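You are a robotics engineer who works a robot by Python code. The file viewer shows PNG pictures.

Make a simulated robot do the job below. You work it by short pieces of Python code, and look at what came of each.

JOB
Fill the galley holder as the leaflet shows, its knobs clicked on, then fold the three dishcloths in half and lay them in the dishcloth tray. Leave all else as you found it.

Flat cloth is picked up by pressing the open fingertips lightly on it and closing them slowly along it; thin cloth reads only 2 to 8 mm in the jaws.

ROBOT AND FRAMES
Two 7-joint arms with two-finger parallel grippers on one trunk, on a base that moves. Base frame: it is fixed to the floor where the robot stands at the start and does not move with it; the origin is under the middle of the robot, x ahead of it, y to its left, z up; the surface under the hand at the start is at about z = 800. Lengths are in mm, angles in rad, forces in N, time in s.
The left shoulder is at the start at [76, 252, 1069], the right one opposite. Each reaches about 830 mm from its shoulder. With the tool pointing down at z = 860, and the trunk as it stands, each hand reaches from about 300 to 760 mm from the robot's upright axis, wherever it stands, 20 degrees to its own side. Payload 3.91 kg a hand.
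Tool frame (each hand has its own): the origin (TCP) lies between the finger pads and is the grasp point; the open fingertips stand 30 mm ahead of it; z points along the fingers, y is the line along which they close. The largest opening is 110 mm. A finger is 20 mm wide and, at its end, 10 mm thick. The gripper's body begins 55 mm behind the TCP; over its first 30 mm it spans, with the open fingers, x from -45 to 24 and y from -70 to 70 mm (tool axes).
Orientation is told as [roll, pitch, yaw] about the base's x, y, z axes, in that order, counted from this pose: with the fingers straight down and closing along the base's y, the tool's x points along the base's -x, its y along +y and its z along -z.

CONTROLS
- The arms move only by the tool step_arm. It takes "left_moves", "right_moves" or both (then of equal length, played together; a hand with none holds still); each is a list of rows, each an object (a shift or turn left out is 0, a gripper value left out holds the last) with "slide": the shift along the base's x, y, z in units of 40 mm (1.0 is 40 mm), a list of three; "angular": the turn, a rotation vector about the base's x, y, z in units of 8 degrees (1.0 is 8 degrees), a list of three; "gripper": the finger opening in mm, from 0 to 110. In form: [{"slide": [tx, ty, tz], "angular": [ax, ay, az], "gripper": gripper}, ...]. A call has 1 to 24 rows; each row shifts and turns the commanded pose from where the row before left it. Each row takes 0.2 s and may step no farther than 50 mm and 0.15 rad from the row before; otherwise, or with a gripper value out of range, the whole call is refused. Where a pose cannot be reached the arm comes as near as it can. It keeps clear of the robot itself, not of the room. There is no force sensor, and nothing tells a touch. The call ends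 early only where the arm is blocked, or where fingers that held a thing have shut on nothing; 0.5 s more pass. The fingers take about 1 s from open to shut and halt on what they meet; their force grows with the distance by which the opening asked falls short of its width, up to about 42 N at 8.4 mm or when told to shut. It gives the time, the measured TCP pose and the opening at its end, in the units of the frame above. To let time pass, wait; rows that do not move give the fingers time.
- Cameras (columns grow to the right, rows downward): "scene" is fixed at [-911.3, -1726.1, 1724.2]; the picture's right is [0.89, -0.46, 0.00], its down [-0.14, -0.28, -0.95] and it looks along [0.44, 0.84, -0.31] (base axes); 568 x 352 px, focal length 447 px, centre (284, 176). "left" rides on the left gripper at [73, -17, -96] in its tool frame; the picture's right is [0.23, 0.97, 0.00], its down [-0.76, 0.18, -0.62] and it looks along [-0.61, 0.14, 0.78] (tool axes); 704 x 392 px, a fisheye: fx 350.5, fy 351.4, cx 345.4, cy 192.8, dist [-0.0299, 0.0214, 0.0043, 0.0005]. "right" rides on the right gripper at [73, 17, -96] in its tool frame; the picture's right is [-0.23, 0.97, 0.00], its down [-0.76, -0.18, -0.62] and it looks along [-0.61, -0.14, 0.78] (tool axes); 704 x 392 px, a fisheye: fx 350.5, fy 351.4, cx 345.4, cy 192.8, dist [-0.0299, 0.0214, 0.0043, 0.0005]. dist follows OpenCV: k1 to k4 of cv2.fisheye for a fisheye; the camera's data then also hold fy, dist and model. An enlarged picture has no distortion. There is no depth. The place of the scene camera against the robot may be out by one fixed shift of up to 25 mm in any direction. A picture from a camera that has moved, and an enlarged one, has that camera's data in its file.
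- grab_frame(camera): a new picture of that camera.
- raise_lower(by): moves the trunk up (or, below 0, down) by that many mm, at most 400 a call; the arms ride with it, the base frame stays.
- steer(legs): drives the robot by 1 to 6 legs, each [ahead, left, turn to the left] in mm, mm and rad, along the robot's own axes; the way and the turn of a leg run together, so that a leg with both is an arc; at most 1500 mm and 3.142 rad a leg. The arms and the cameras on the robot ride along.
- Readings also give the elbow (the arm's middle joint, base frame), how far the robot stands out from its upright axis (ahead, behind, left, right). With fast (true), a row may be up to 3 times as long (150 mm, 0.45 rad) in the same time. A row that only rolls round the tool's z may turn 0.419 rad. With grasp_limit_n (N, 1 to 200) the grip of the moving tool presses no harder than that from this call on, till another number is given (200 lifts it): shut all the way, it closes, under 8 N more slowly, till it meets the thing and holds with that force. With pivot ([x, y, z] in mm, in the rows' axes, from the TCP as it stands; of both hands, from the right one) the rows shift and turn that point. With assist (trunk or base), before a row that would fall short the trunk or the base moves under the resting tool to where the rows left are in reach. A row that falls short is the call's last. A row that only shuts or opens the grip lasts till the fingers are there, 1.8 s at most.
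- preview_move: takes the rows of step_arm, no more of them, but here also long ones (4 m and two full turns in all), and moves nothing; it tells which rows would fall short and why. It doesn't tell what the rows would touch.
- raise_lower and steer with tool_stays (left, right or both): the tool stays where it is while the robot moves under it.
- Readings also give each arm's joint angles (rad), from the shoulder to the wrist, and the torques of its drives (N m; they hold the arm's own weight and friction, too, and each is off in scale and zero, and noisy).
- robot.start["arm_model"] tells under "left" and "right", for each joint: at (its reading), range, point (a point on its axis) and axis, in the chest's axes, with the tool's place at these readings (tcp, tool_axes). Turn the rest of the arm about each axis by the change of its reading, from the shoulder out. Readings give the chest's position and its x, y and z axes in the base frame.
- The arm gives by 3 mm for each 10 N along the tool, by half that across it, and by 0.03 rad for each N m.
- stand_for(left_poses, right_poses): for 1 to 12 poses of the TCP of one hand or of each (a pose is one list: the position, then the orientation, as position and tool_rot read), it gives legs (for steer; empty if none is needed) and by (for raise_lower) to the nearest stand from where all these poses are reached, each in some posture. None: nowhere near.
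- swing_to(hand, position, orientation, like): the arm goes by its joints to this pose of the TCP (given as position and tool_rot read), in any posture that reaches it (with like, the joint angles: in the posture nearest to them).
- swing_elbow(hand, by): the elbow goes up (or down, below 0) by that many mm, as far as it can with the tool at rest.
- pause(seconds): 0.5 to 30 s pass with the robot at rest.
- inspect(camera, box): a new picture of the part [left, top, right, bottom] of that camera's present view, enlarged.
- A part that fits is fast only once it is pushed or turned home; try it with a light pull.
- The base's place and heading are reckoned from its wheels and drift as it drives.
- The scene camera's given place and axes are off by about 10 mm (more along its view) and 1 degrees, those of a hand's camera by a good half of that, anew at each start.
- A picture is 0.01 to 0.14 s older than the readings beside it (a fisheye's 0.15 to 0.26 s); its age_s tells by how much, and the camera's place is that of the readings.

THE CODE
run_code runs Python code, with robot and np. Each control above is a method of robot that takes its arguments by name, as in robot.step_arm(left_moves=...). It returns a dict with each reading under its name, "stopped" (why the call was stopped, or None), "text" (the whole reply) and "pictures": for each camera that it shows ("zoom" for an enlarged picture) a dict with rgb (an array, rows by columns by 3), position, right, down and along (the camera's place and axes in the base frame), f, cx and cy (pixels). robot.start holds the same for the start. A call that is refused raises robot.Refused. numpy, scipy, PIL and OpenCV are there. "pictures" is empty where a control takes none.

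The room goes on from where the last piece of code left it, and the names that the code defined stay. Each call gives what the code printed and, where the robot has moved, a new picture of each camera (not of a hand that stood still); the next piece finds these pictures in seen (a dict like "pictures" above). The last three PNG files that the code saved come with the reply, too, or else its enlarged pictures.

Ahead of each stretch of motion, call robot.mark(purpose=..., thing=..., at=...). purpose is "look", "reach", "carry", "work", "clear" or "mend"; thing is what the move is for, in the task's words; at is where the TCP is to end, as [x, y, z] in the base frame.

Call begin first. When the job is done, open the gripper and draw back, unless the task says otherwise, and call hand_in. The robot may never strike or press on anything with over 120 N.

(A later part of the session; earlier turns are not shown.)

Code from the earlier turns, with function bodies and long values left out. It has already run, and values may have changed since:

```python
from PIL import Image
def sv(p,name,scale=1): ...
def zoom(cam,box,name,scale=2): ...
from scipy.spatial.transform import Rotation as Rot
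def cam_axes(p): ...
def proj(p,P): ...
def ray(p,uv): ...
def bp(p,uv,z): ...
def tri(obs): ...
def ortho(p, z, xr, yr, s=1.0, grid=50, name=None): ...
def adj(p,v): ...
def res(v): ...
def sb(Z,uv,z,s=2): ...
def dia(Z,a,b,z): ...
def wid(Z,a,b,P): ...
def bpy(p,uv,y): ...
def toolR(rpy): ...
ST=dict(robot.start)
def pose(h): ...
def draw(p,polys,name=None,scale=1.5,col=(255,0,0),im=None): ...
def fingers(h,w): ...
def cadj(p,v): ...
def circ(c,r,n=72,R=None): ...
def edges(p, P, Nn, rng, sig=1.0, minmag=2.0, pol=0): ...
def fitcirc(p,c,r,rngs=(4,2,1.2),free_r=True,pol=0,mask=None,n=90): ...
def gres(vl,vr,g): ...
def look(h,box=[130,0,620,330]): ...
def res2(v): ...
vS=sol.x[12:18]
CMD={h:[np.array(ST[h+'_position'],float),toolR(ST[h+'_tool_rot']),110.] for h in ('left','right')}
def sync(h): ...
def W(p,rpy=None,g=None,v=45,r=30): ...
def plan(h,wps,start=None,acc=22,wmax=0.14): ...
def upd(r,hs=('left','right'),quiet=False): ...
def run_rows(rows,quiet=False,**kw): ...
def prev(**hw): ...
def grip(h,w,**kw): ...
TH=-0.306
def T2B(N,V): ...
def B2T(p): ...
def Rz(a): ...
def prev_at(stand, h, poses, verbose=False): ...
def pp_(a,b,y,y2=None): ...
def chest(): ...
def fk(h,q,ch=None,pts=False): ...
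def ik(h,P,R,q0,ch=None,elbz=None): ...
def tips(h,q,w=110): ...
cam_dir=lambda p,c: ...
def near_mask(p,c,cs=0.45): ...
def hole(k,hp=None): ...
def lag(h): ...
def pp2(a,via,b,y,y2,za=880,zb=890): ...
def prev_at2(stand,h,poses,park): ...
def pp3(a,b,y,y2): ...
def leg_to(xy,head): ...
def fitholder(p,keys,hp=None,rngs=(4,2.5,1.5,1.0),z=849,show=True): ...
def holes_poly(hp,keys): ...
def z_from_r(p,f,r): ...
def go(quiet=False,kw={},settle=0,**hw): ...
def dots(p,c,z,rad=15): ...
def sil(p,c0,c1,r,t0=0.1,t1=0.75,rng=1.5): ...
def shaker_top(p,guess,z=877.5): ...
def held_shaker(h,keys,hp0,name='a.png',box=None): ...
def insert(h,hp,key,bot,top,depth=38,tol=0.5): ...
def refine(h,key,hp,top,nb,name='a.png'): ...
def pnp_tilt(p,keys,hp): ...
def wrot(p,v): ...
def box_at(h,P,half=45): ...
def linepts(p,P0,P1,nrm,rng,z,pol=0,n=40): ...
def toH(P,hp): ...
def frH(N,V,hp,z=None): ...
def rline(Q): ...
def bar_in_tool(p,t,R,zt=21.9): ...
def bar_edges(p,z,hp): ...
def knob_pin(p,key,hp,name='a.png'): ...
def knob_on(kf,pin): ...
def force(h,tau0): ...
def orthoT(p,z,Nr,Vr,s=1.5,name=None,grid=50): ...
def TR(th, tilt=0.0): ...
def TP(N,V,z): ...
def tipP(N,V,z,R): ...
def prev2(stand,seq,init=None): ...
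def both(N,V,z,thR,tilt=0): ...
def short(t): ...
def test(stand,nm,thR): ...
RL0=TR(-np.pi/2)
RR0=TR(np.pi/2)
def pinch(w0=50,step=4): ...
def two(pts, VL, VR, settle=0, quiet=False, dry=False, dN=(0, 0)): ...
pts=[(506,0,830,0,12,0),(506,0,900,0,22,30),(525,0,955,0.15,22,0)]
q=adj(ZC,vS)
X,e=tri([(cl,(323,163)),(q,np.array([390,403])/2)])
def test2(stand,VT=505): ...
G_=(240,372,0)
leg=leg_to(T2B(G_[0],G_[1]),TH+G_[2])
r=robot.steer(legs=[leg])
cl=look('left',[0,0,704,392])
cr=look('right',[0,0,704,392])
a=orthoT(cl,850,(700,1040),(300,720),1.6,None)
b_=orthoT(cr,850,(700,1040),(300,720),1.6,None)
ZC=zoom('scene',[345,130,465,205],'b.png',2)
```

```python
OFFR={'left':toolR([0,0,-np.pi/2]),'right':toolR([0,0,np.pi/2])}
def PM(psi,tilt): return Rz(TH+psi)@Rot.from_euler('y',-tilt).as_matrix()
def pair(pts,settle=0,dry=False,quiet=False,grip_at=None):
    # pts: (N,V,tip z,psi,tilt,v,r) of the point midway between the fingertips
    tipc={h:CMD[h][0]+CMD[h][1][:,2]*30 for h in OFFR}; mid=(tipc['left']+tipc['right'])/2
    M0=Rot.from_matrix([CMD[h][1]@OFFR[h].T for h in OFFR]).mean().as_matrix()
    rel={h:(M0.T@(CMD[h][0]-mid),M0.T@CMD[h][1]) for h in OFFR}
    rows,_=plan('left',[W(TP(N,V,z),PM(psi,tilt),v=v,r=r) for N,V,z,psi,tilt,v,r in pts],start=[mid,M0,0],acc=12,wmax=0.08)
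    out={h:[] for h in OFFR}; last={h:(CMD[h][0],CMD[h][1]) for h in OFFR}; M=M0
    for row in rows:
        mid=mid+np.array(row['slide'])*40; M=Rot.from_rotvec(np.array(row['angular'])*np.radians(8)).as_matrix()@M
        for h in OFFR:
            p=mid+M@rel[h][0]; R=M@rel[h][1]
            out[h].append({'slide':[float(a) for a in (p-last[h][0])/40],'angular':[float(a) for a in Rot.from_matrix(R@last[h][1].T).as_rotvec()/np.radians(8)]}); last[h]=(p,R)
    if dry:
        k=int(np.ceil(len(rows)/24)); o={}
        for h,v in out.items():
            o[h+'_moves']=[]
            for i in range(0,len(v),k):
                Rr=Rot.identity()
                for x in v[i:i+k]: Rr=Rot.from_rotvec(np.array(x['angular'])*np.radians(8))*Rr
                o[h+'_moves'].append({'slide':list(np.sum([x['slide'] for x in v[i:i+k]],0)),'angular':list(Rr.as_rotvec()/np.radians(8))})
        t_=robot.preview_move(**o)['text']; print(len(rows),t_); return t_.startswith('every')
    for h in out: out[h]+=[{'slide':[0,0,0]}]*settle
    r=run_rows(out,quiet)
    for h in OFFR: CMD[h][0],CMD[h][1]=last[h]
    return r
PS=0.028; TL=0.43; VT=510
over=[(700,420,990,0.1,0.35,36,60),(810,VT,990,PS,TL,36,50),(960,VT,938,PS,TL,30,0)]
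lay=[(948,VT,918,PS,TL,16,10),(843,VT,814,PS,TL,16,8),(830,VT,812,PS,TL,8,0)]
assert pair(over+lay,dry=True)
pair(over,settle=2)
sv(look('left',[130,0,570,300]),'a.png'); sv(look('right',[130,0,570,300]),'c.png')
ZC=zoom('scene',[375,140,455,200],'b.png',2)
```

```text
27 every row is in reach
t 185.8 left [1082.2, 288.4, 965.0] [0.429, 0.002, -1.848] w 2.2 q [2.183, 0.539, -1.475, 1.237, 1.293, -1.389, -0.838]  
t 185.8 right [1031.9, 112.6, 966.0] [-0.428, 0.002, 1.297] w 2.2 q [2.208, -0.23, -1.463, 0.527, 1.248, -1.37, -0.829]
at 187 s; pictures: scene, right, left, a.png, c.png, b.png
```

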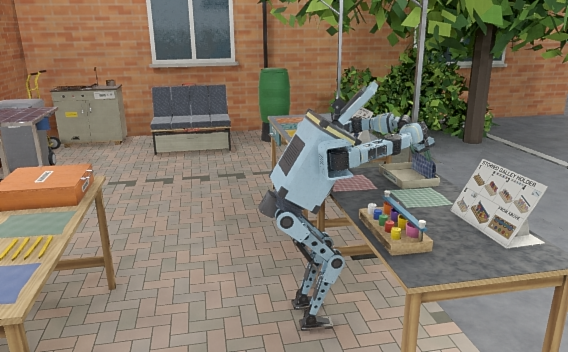

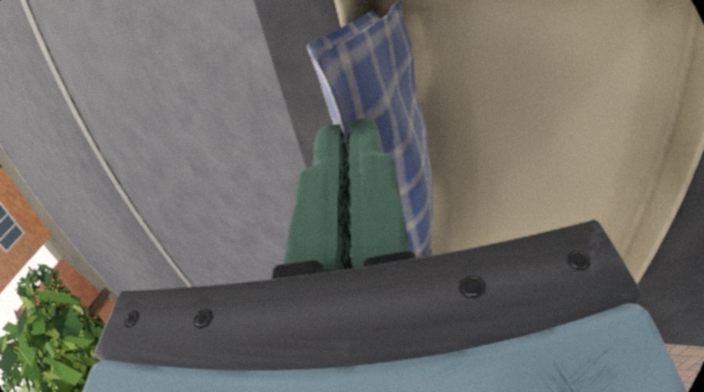

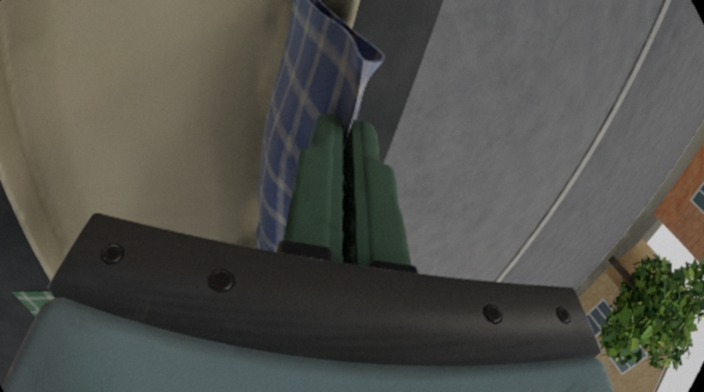

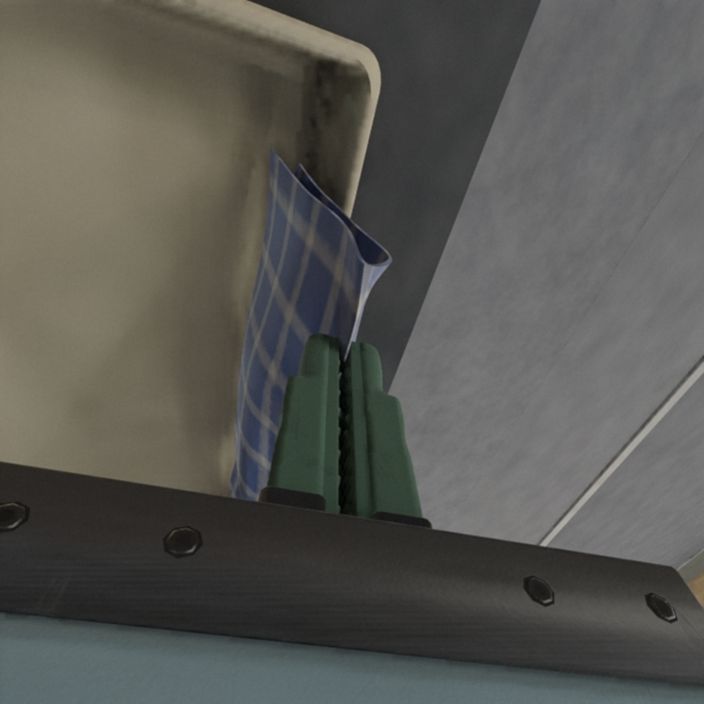

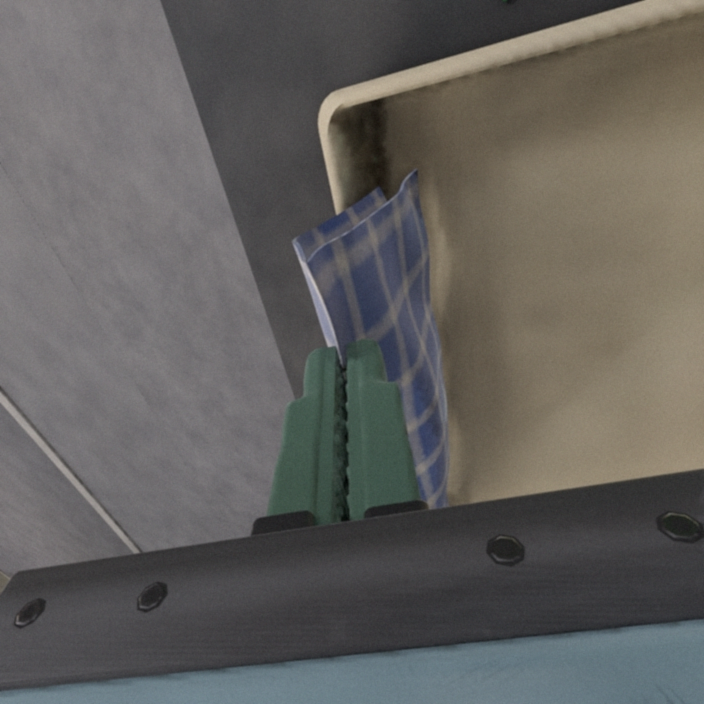

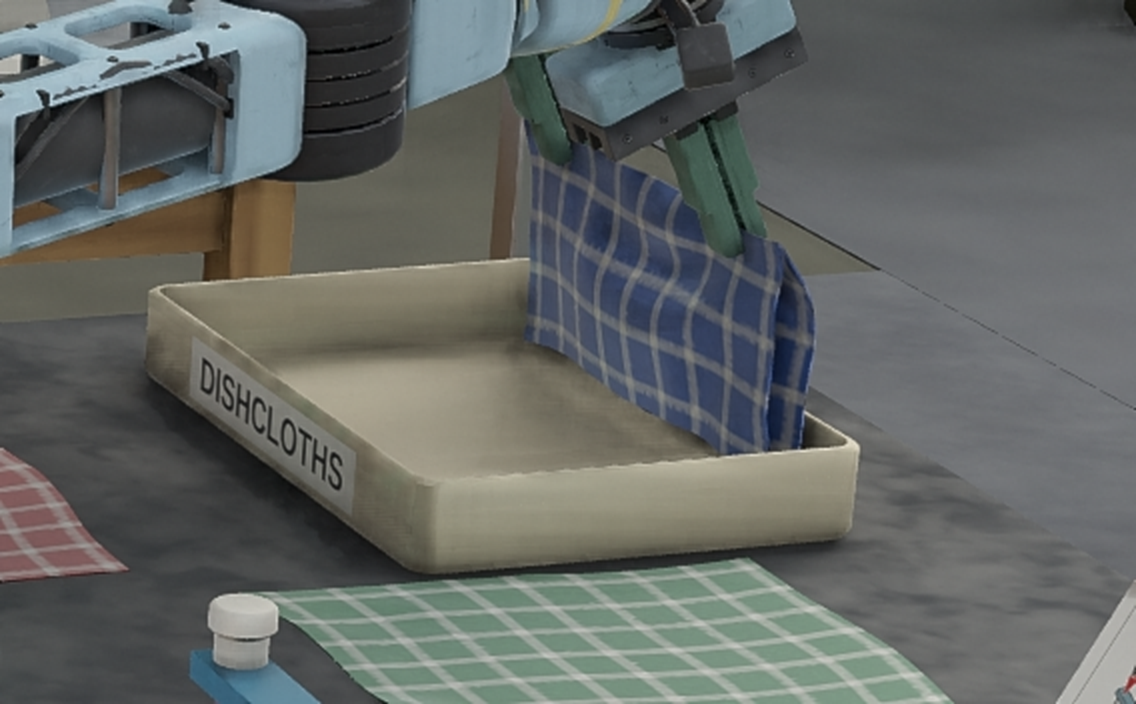

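```python
lay=[(948,VT,918,PS,TL,14,10),(843,VT,816,PS,TL,14,8),(830,VT,814,PS,TL,7,0)]
pair(lay,settle=2)
for h in('left','right'): print(h,np.round(pose(h)[0]-CMD[h][0],1))
sv(look('left',[130,0,570,300]),'a.png'); sv(look('right',[130,0,570,300]),'c.png')
ZC=zoom('scene',[375,140,455,200],'b.png',2)
```

```text
t 190.1 left [958.1, 327.7, 841.3] [0.429, 0.005, -1.846] w 2.2 q [1.988, 0.826, -1.567, 1.88, 1.061, -1.321, -0.424]  
t 190.1 right [908.2, 152.3, 841.7] [-0.431, 0.0, 1.295] w 2.2 q [2.03, 0.086, -1.62, 1.44, 1.059, -1.408, -0.192]  
left [0.  0.6 0.4]
right [0.1 0.  0. ]
at 190 s; pictures: scene, right, left, a.png, c.png, b.png
```

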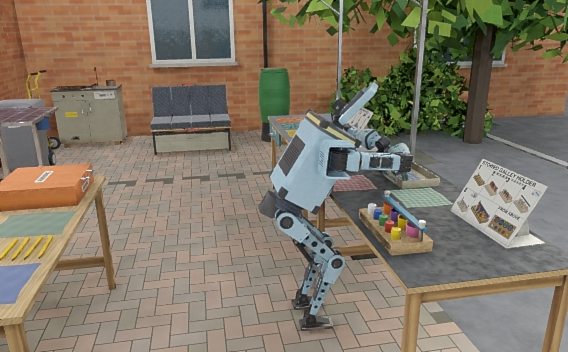

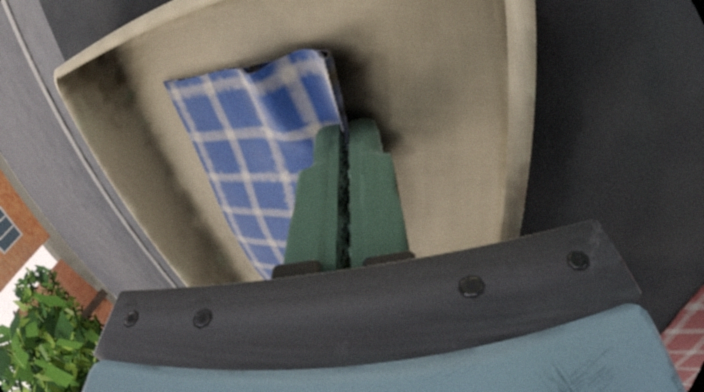

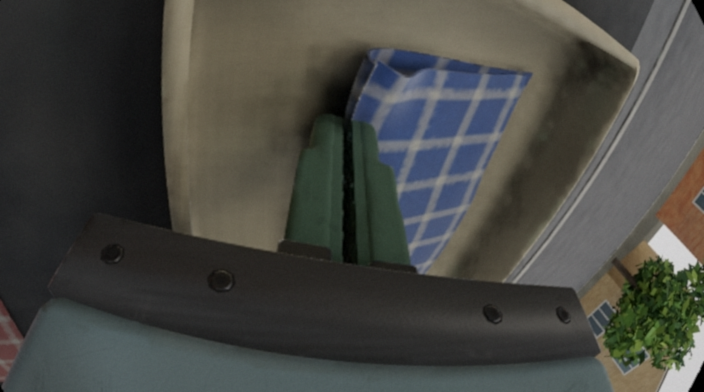

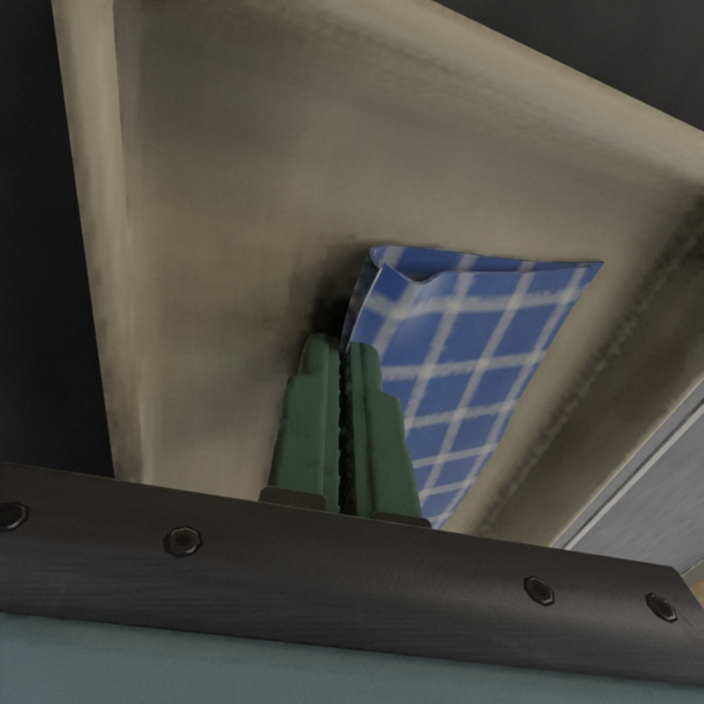

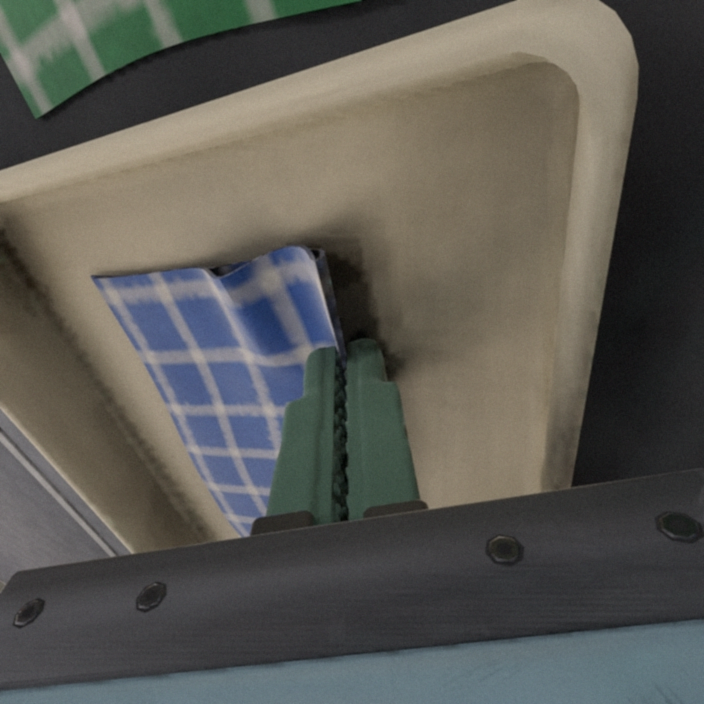

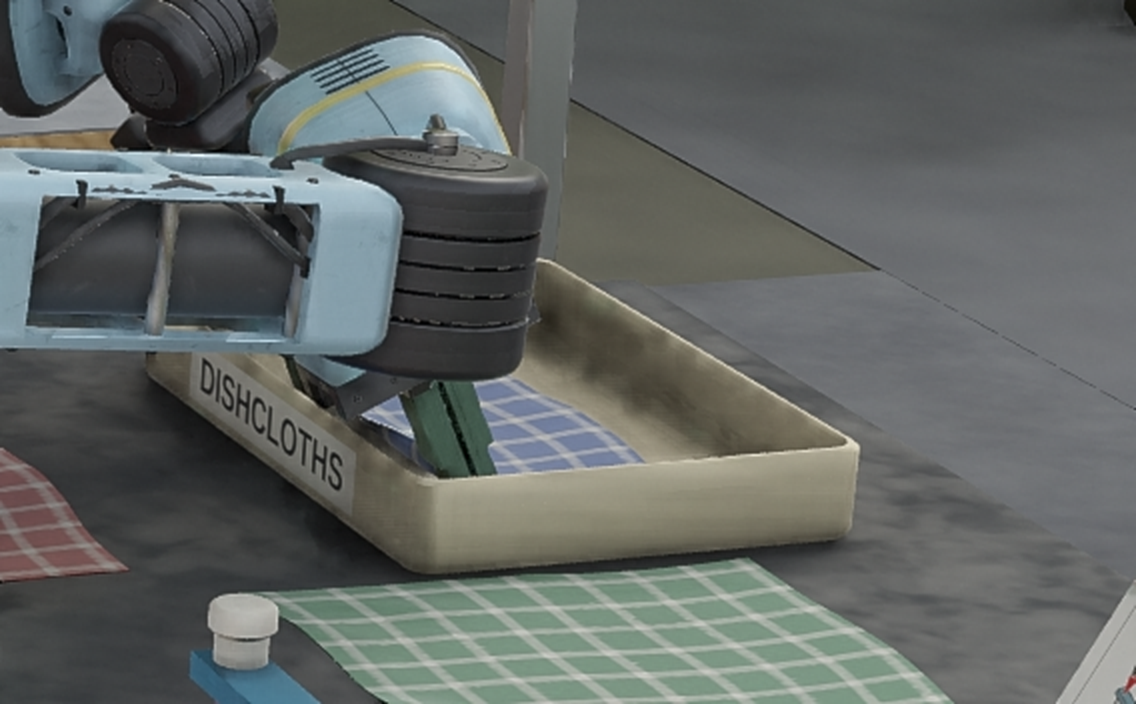

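```python
def release(N,V,z):
    rows=[{'slide':[0,0,3/40],'gripper':16.},{'slide':[0,0,3/40],'gripper':28.},{'slide':[0,0,1/40]}]
    run_rows({'left':rows,'right':rows},quiet=True)
    for h in OFFR: CMD[h][0]=CMD[h][0]+[0,0,7]; CMD[h][2]=28.
robot.mark(purpose='clear',thing='blue dishcloth',at=[*map(float,TP(800,600,930))])
release(830,VT,814)
N,V=806,204
pts=[(818,VT,835,PS,TL,12,10),(806,VT,905,PS,0.3,30,30),(N,V,905,0,0,40,0)]
assert pair(pts+[(N,V,800,0,0,30,0)],dry=True)
robot.mark(purpose='reach',thing='green dishcloth',at=[*map(float,TP(N,V+91,833))])
def pair_g(pts,g,row,settle=2):
    # as pair(), opening the fingers to g on the way
    global run_rows
    rr=run_rows
    def rr2(rows,quiet=False,**kw):
        for h in rows: rows[h][row]=dict(rows[h][row],gripper=float(g)); CMD[h][2]=g
        return rr(rows,quiet,**kw)
    run_rows=rr2
    try: return pair(pts,settle=settle)
    finally: run_rows=rr
pair_g(pts,50,6)
print(ST['left_elbow'],B2T(ST['right_elbow']),ST['right_elbow'][2])
cl=look('left',[0,0,704,392]); cr=look('right',[0,0,704,392])
a=orthoT(cl,801,(640,980),(30,400),2,None); b_=orthoT(cr,801,(640,980),(30,400),2,None)
Image.fromarray(np.hstack([a,b_])).save('a.png')
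ZC=zoom('scene',[375,140,455,200],'b.png',2)
```

```text
17 every row is in reach
t 194.3 left [857.3, 39.1, 935.1] [0.004, -0.003, -1.88] w 50.3 q [2.173, -0.126, -1.459, 0.976, 1.55, -1.681, -0.471]  
t 194.3 right [802.6, -134.7, 935.5] [-0.001, 0.004, 1.265] w 50.3 q [2.119, 0.763, -1.401, 1.58, 1.564, -1.738, -0.754]  
[778.2, 336.0, 1090.1] [575.94933196 -86.62093868] 1075.0
at 194 s; pictures: scene, right, left, a.png, b.png
```

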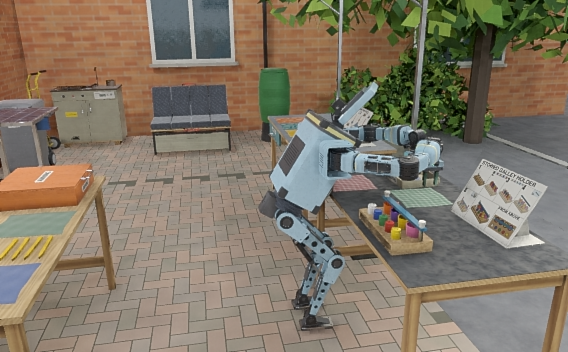

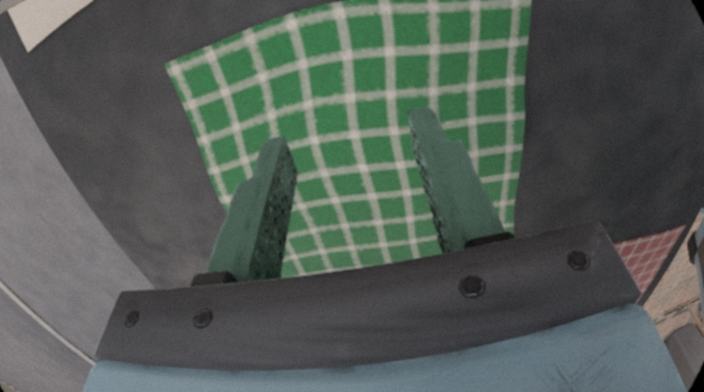

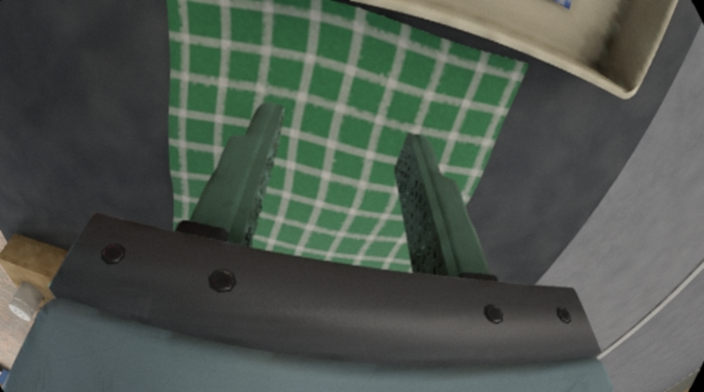

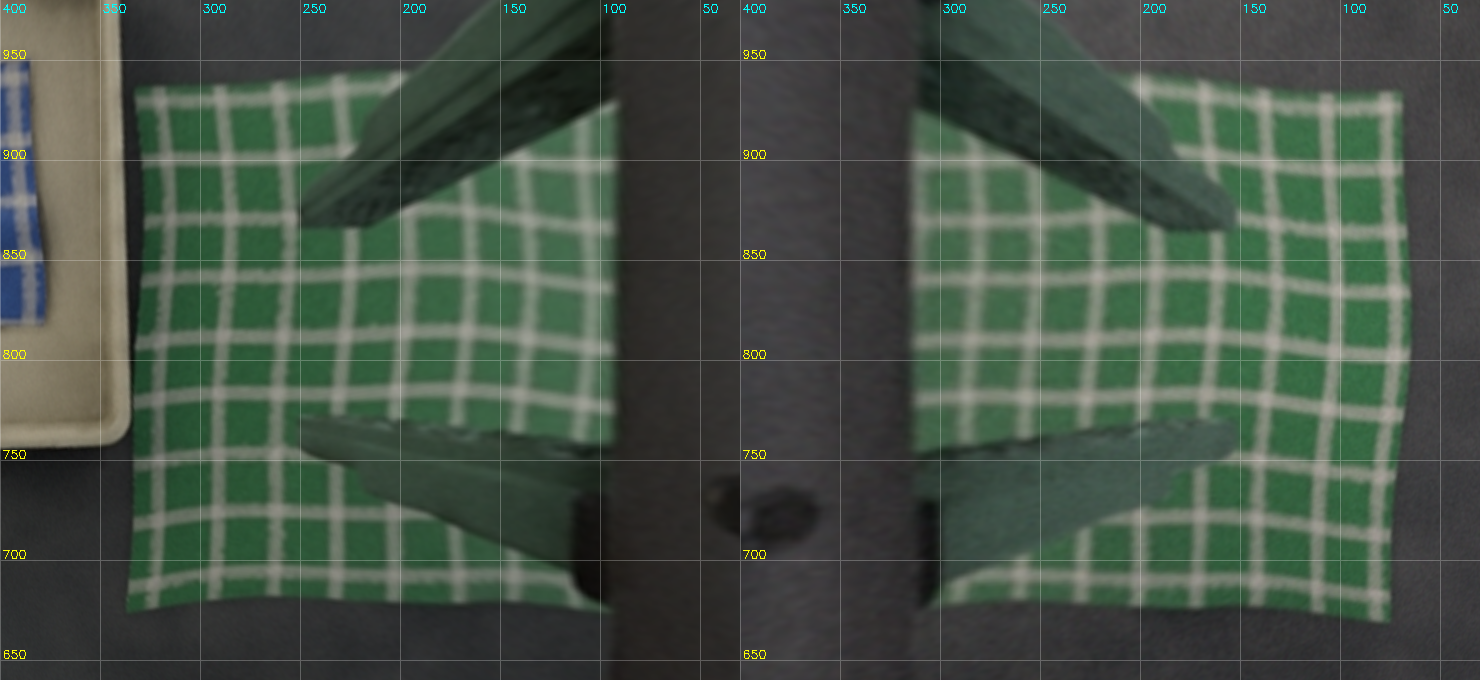

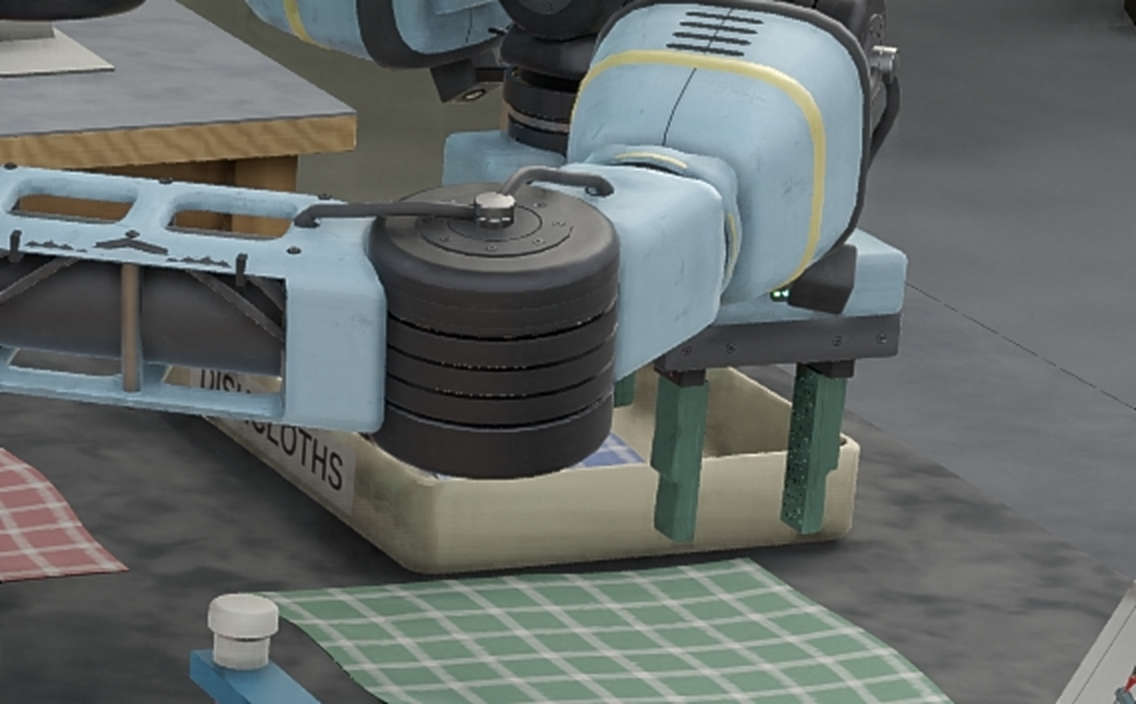

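```python
def press_pinch(PL,PR,thing,zl=831,zr=832):
    go(left=[W(TP(*PL,862),RL0,v=30,r=0),W(TP(*PL,839),v=12,r=0),W(TP(*PL,zl),v=4)],right=[W(TP(*PR,862),RR0,v=30,r=0),W(TP(*PR,839),v=12,r=0),W(TP(*PR,zr),v=4)],settle=1,quiet=True)
    sh={h:pose(h)[0][2]-CMD[h][0][2] for h in OFFR}; print('z short',{h:round(v,1) for h,v in sh.items()},ST['right_elbow'])
    add={h:float(np.clip(v-1.4,-2.5,0)) if v<0.8 else 0. for h,v in sh.items()}
    if any(add.values()):
        run_rows({h:[{'slide':[0,0,add[h]/40]},{'slide':[0,0,0]}] for h in OFFR},quiet=True)
        for h in OFFR: CMD[h][0]=CMD[h][0]+[0,0,add[h]]
        sh={h:pose(h)[0][2]-CMD[h][0][2] for h in OFFR}; print('z short',{h:round(v,1) for h,v in sh.items()})
    assert all(0.5<v<4 for v in sh.values())
    robot.mark(purpose='work',thing=thing,at=[*map(float,CMD['left'][0])])
    ws=list(np.arange(46,9,-4))+[4,0]
    rows=[{'slide':[0,0,0.0005*(-1)**i],'gripper':float(w)} for i,w in enumerate(ws)]+[{'slide':[0,0,0]}]*3
    run_rows({'left':rows,'right':rows}); CMD['left'][2]=0; CMD['right'][2]=0
press_pinch((809,293),(803.5,107),'green dishcloth')
sv(look('left',[130,0,570,300]),'a.png'); sv(look('right',[130,0,570,300]),'c.png')
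ZC=zoom('scene',[375,160,465,220],'b.png',2)
```

```text
z short {'left': np.float64(1.5), 'right': np.float64(2.7)} [514.1, -260.2, 1035.2]
t 201.6 left [859.8, 36.6, 832.4] [-0.002, -0.003, -1.88] w 2.1 q [2.021, -0.138, -1.557, 0.941, 1.475, -1.531, -0.496]  
t 201.6 right [798.4, -139.1, 834.6] [-0.002, 0.0, 1.264] w 2.2 q [1.974, 0.787, -1.489, 1.593, 1.463, -1.546, -0.766]
at 202 s; pictures: scene, right, left, a.png, c.png, b.png
```

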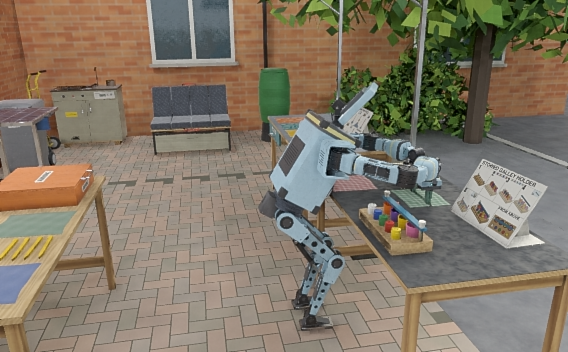

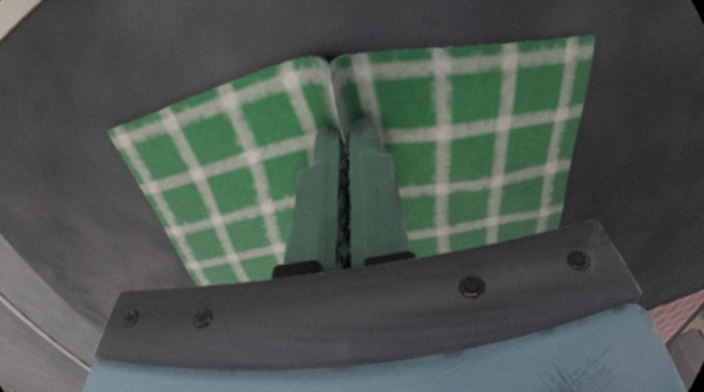

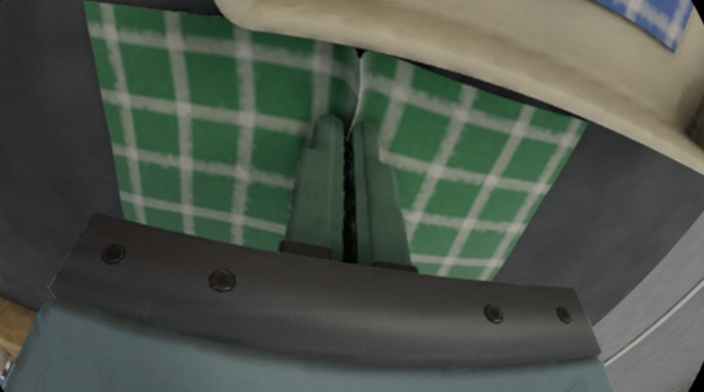

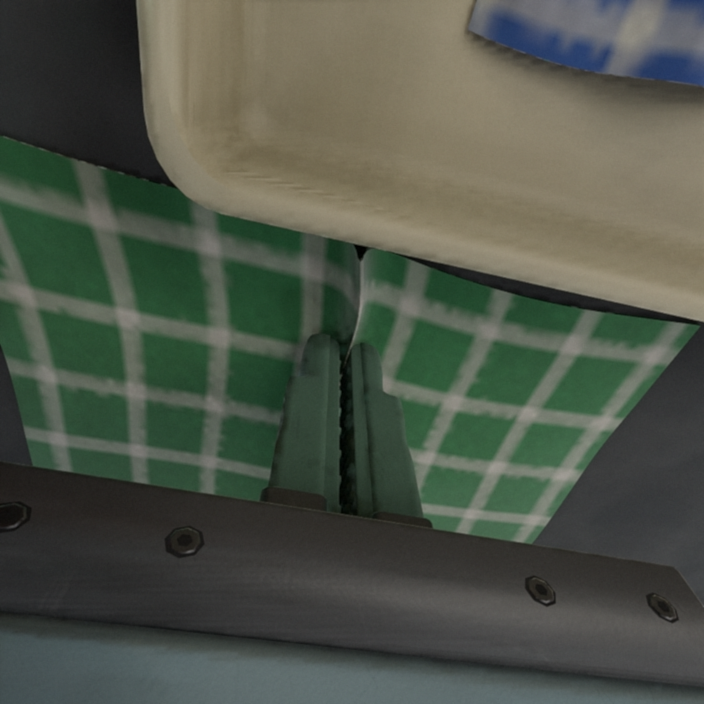

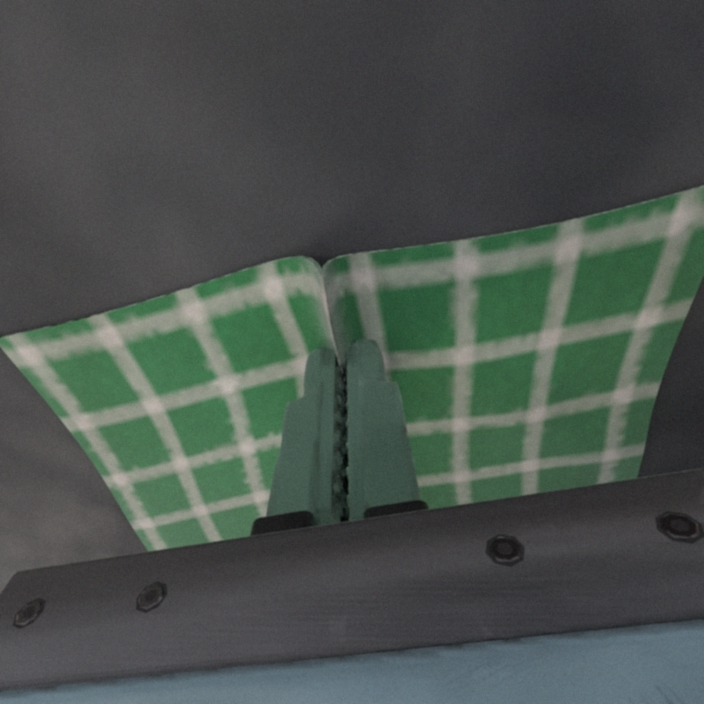

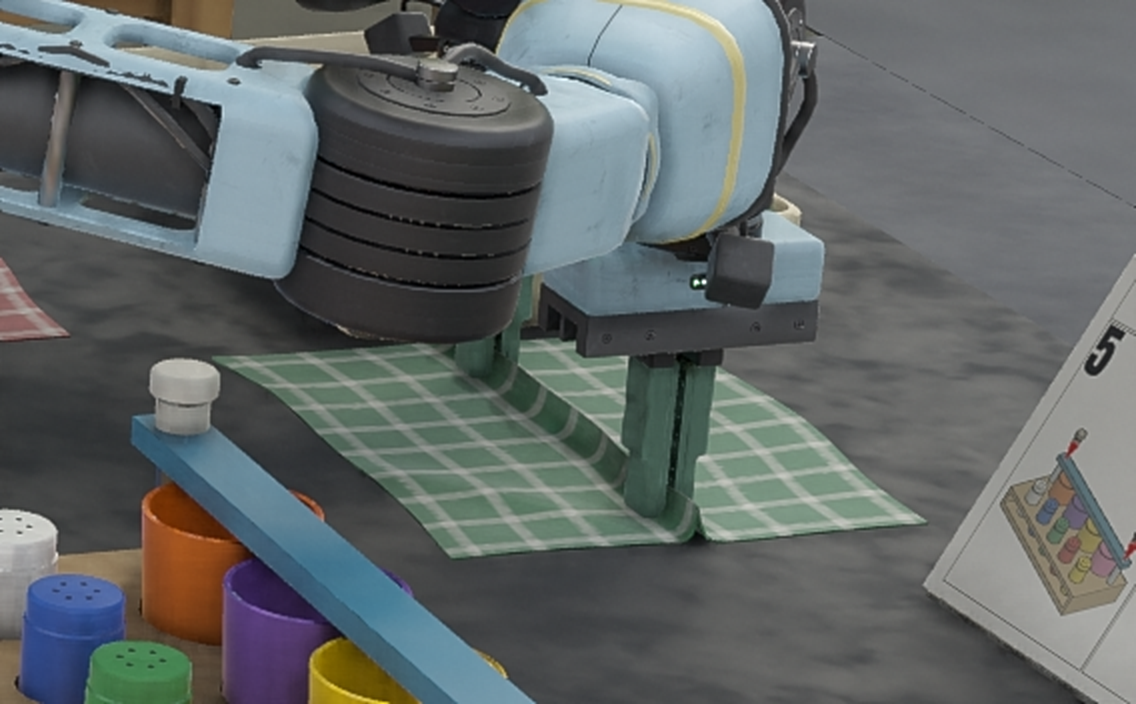

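```python
robot.mark(purpose='carry',thing='green dishcloth',at=[*map(float,TP(822,603,848))])
up=[(806,199,830,0,0,12,0),(806,196,910,0,0.05,22,30),(815,200,990,0,0.3,26,30),(860,VT,992,PS,TL,34,40),(964,VT,942,PS,TL,24,0)]
lay=[(952,VT,920,PS,TL,14,10),(847,VT,824,PS,TL,14,8),(835,VT,822,PS,TL,7,0)]
assert pair(up+lay,dry=True)
pair(up,settle=2)
sv(look('left',[130,0,570,300]),'a.png'); sv(look('right',[130,0,570,300]),'c.png')
ZC=zoom('scene',[375,140,455,200],'b.png',2)
```

```text
37 every row is in reach
t 206.8 left [1089.5, 289.3, 969.6] [0.431, 0.0, -1.846] w 2.1 q [2.217, 0.527, -1.503, 1.196, 1.325, -1.375, -0.859]  
t 206.8 right [1032.7, 111.3, 968.1] [-0.427, 0.0, 1.292] w 2.2 q [2.217, -0.23, -1.452, 0.524, 1.244, -1.379, -0.831]  
t 207.3 left [1089.0, 289.4, 969.7] [0.431, 0.0, -1.845] w 2.1 q [2.217, 0.529, -1.503, 1.197, 1.325, -1.375, -0.857]  
t 207.3 right [1032.4, 111.4, 968.3] [-0.43, 0.0, 1.292] w 2.2 q [2.217, -0.229, -1.452, 0.529, 1.244, -1.379, -0.827]
at 208 s; pictures: scene, right, left, a.png, c.png, b.png
```

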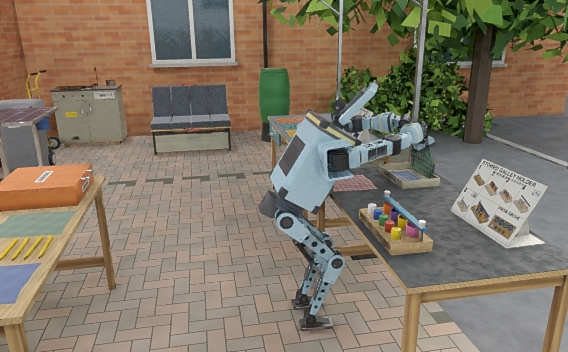

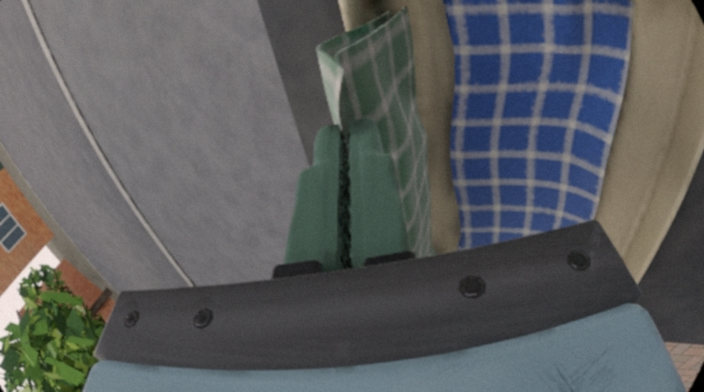

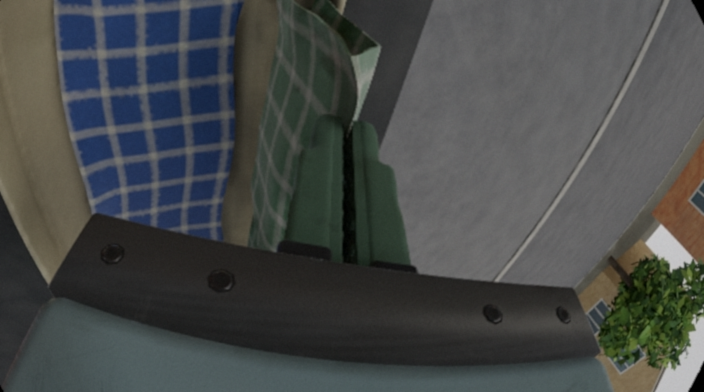

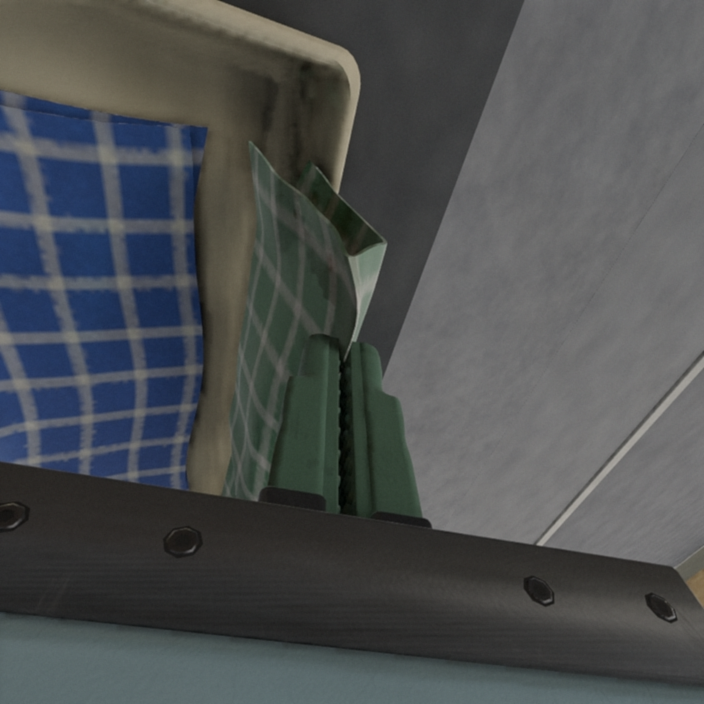

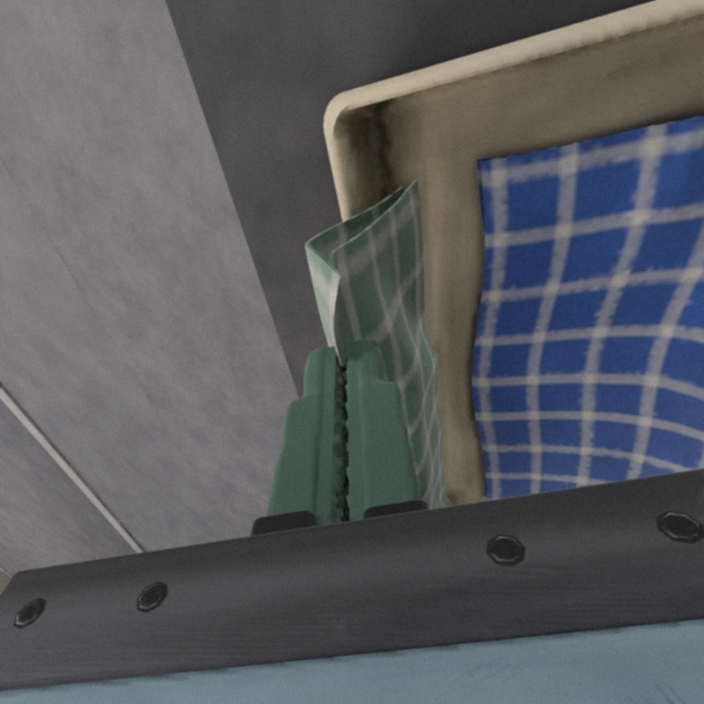

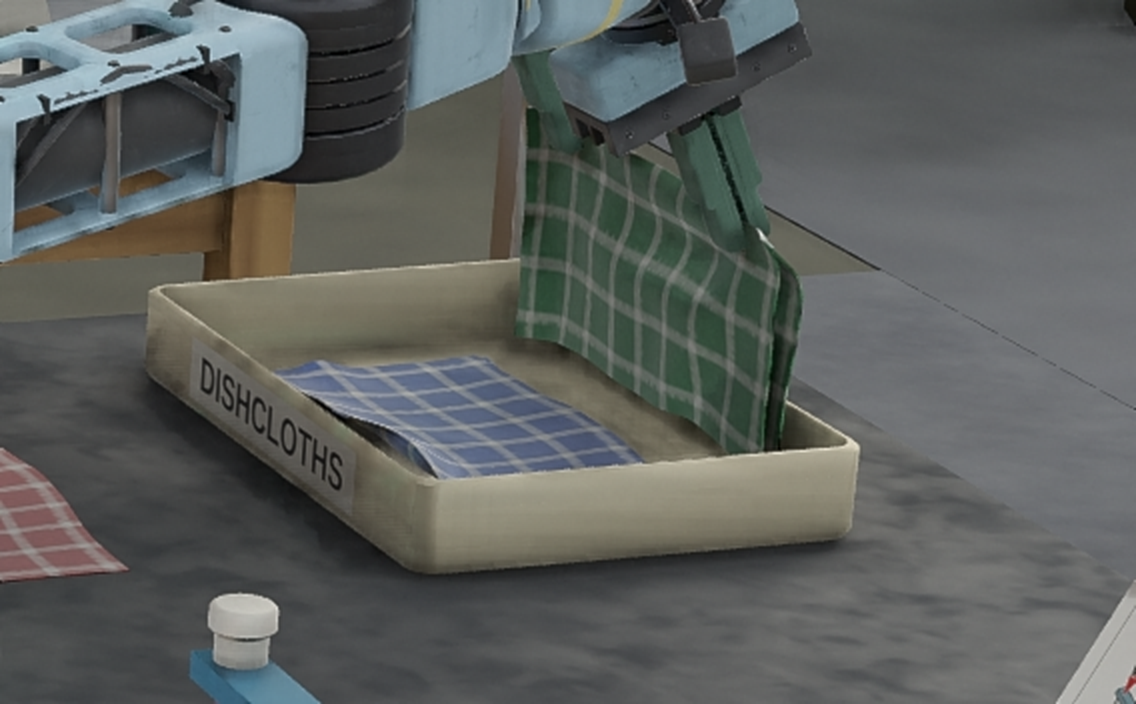

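```python
pair(lay,settle=2)
for h in('left','right'): print(h,np.round(pose(h)[0]-CMD[h][0],1))
sv(look('left',[130,0,570,300]),'a.png'); sv(look('right',[130,0,570,300]),'c.png')
ZC=zoom('scene',[375,140,455,200],'b.png',2)
```

```text
t 211.4 left [965.5, 328.2, 849.6] [0.431, 0.0, -1.845] w 2.1 q [2.03, 0.824, -1.592, 1.859, 1.093, -1.306, -0.435]  
t 211.4 right [909.1, 150.0, 848.2] [-0.435, -0.002, 1.29] w 2.2 q [2.044, 0.093, -1.614, 1.445, 1.068, -1.415, -0.19]  
left [-0.4  1.3 -0.4]
right [-0.6  0.5 -0.4]
at 211 s; pictures: scene, right, left, a.png, c.png, b.png
```

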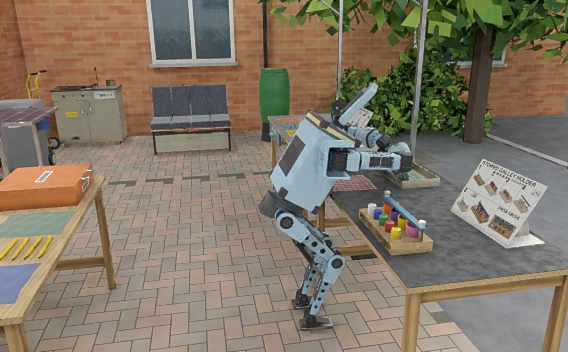

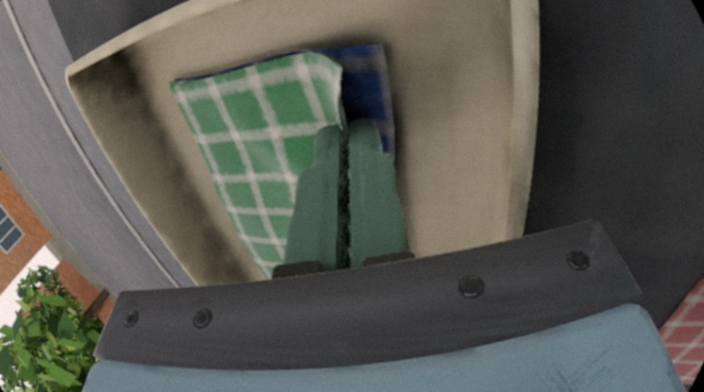

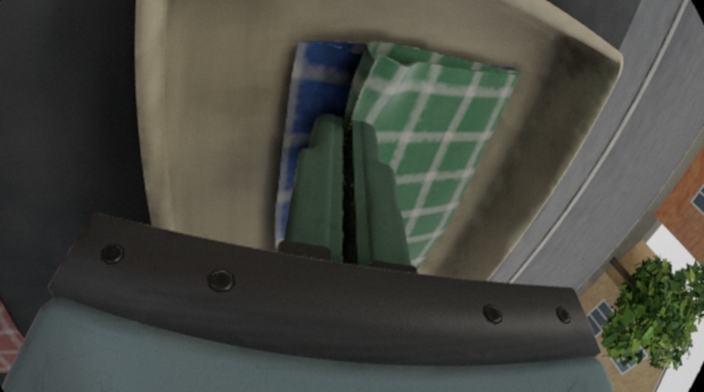

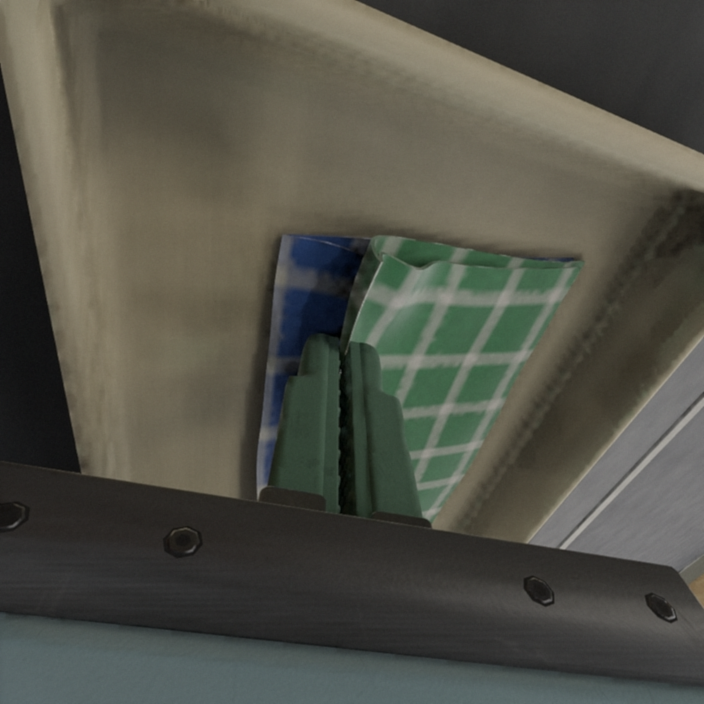

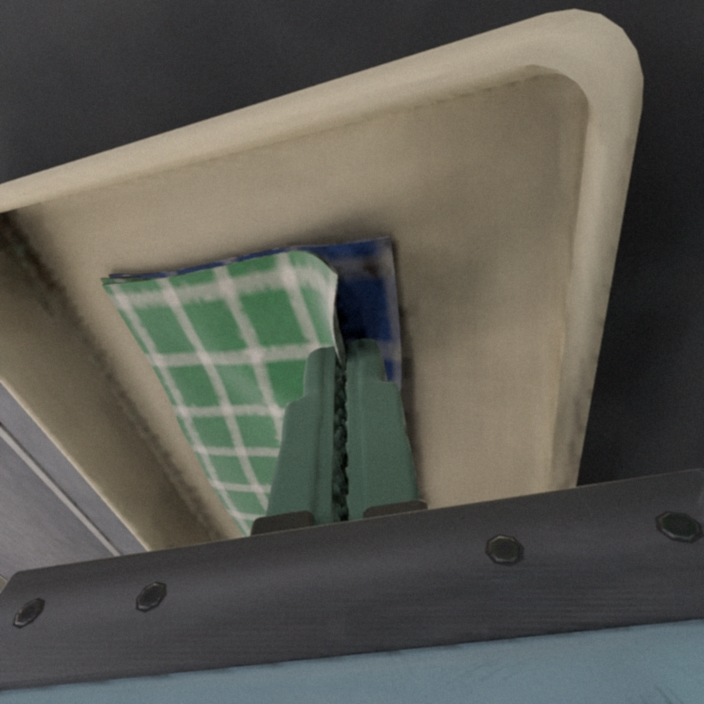

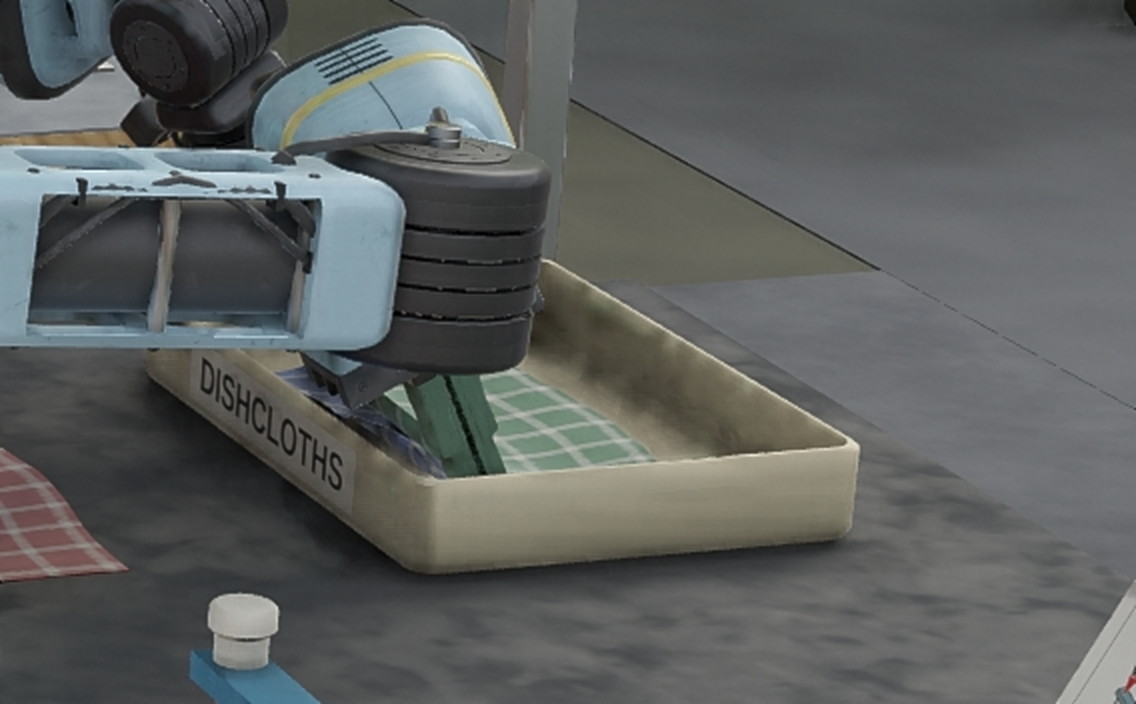

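```python
robot.mark(purpose='clear',thing='green dishcloth',at=[*map(float,TP(660,603,945))])
release(835,VT,822)
pts=[(823,VT,843,PS,TL,12,10),(805,VT,912,PS,0.3,30,30),(660,VT,915,0,0.1,40,0)]
assert pair(pts,dry=True)
pair_g(pts,50,6,settle=0)
T_=(192,497,0)
print(short(prev2(T_,[both(660,511,915,np.pi/2,.1),both(506,511,905,np.pi/2),both(506,511,800,np.pi/2),both(506,511,905,np.pi/2),both(540,511,960,np.pi/2,.2),both(800,511,992,np.pi/2,.43),both(968,511,945,np.pi/2,.43),both(840,511,825,np.pi/2,.43)])))
ZC=zoom('scene',[375,140,455,200],'b.png',2)
cl=look('left',[0,0,704,392]); cr=look('right',[0,0,704,392])
a=orthoT(cl,810,(740,1020),(320,700),2,None); b_=orthoT(cr,810,(740,1020),(320,700),2,None)
Image.fromarray(np.hstack([a,b_])).save('a.png')
```

```text
10 every row is in reach
t 214.8 left [810.6, 376.8, 944.9] [0.101, 0.0, -1.88] w 50.1 q [2.238, 0.983, -1.473, 2.243, 1.641, -1.649, -0.311]  
t 214.8 right [748.5, 201.1, 945.1] [-0.105, -0.002, 1.267] w 50.3 q [2.147, 0.115, -1.396, 1.826, 1.531, -1.749, 0.127]  
every row is in reach
at 215 s; pictures: scene, right, left, b.png, a.png
```

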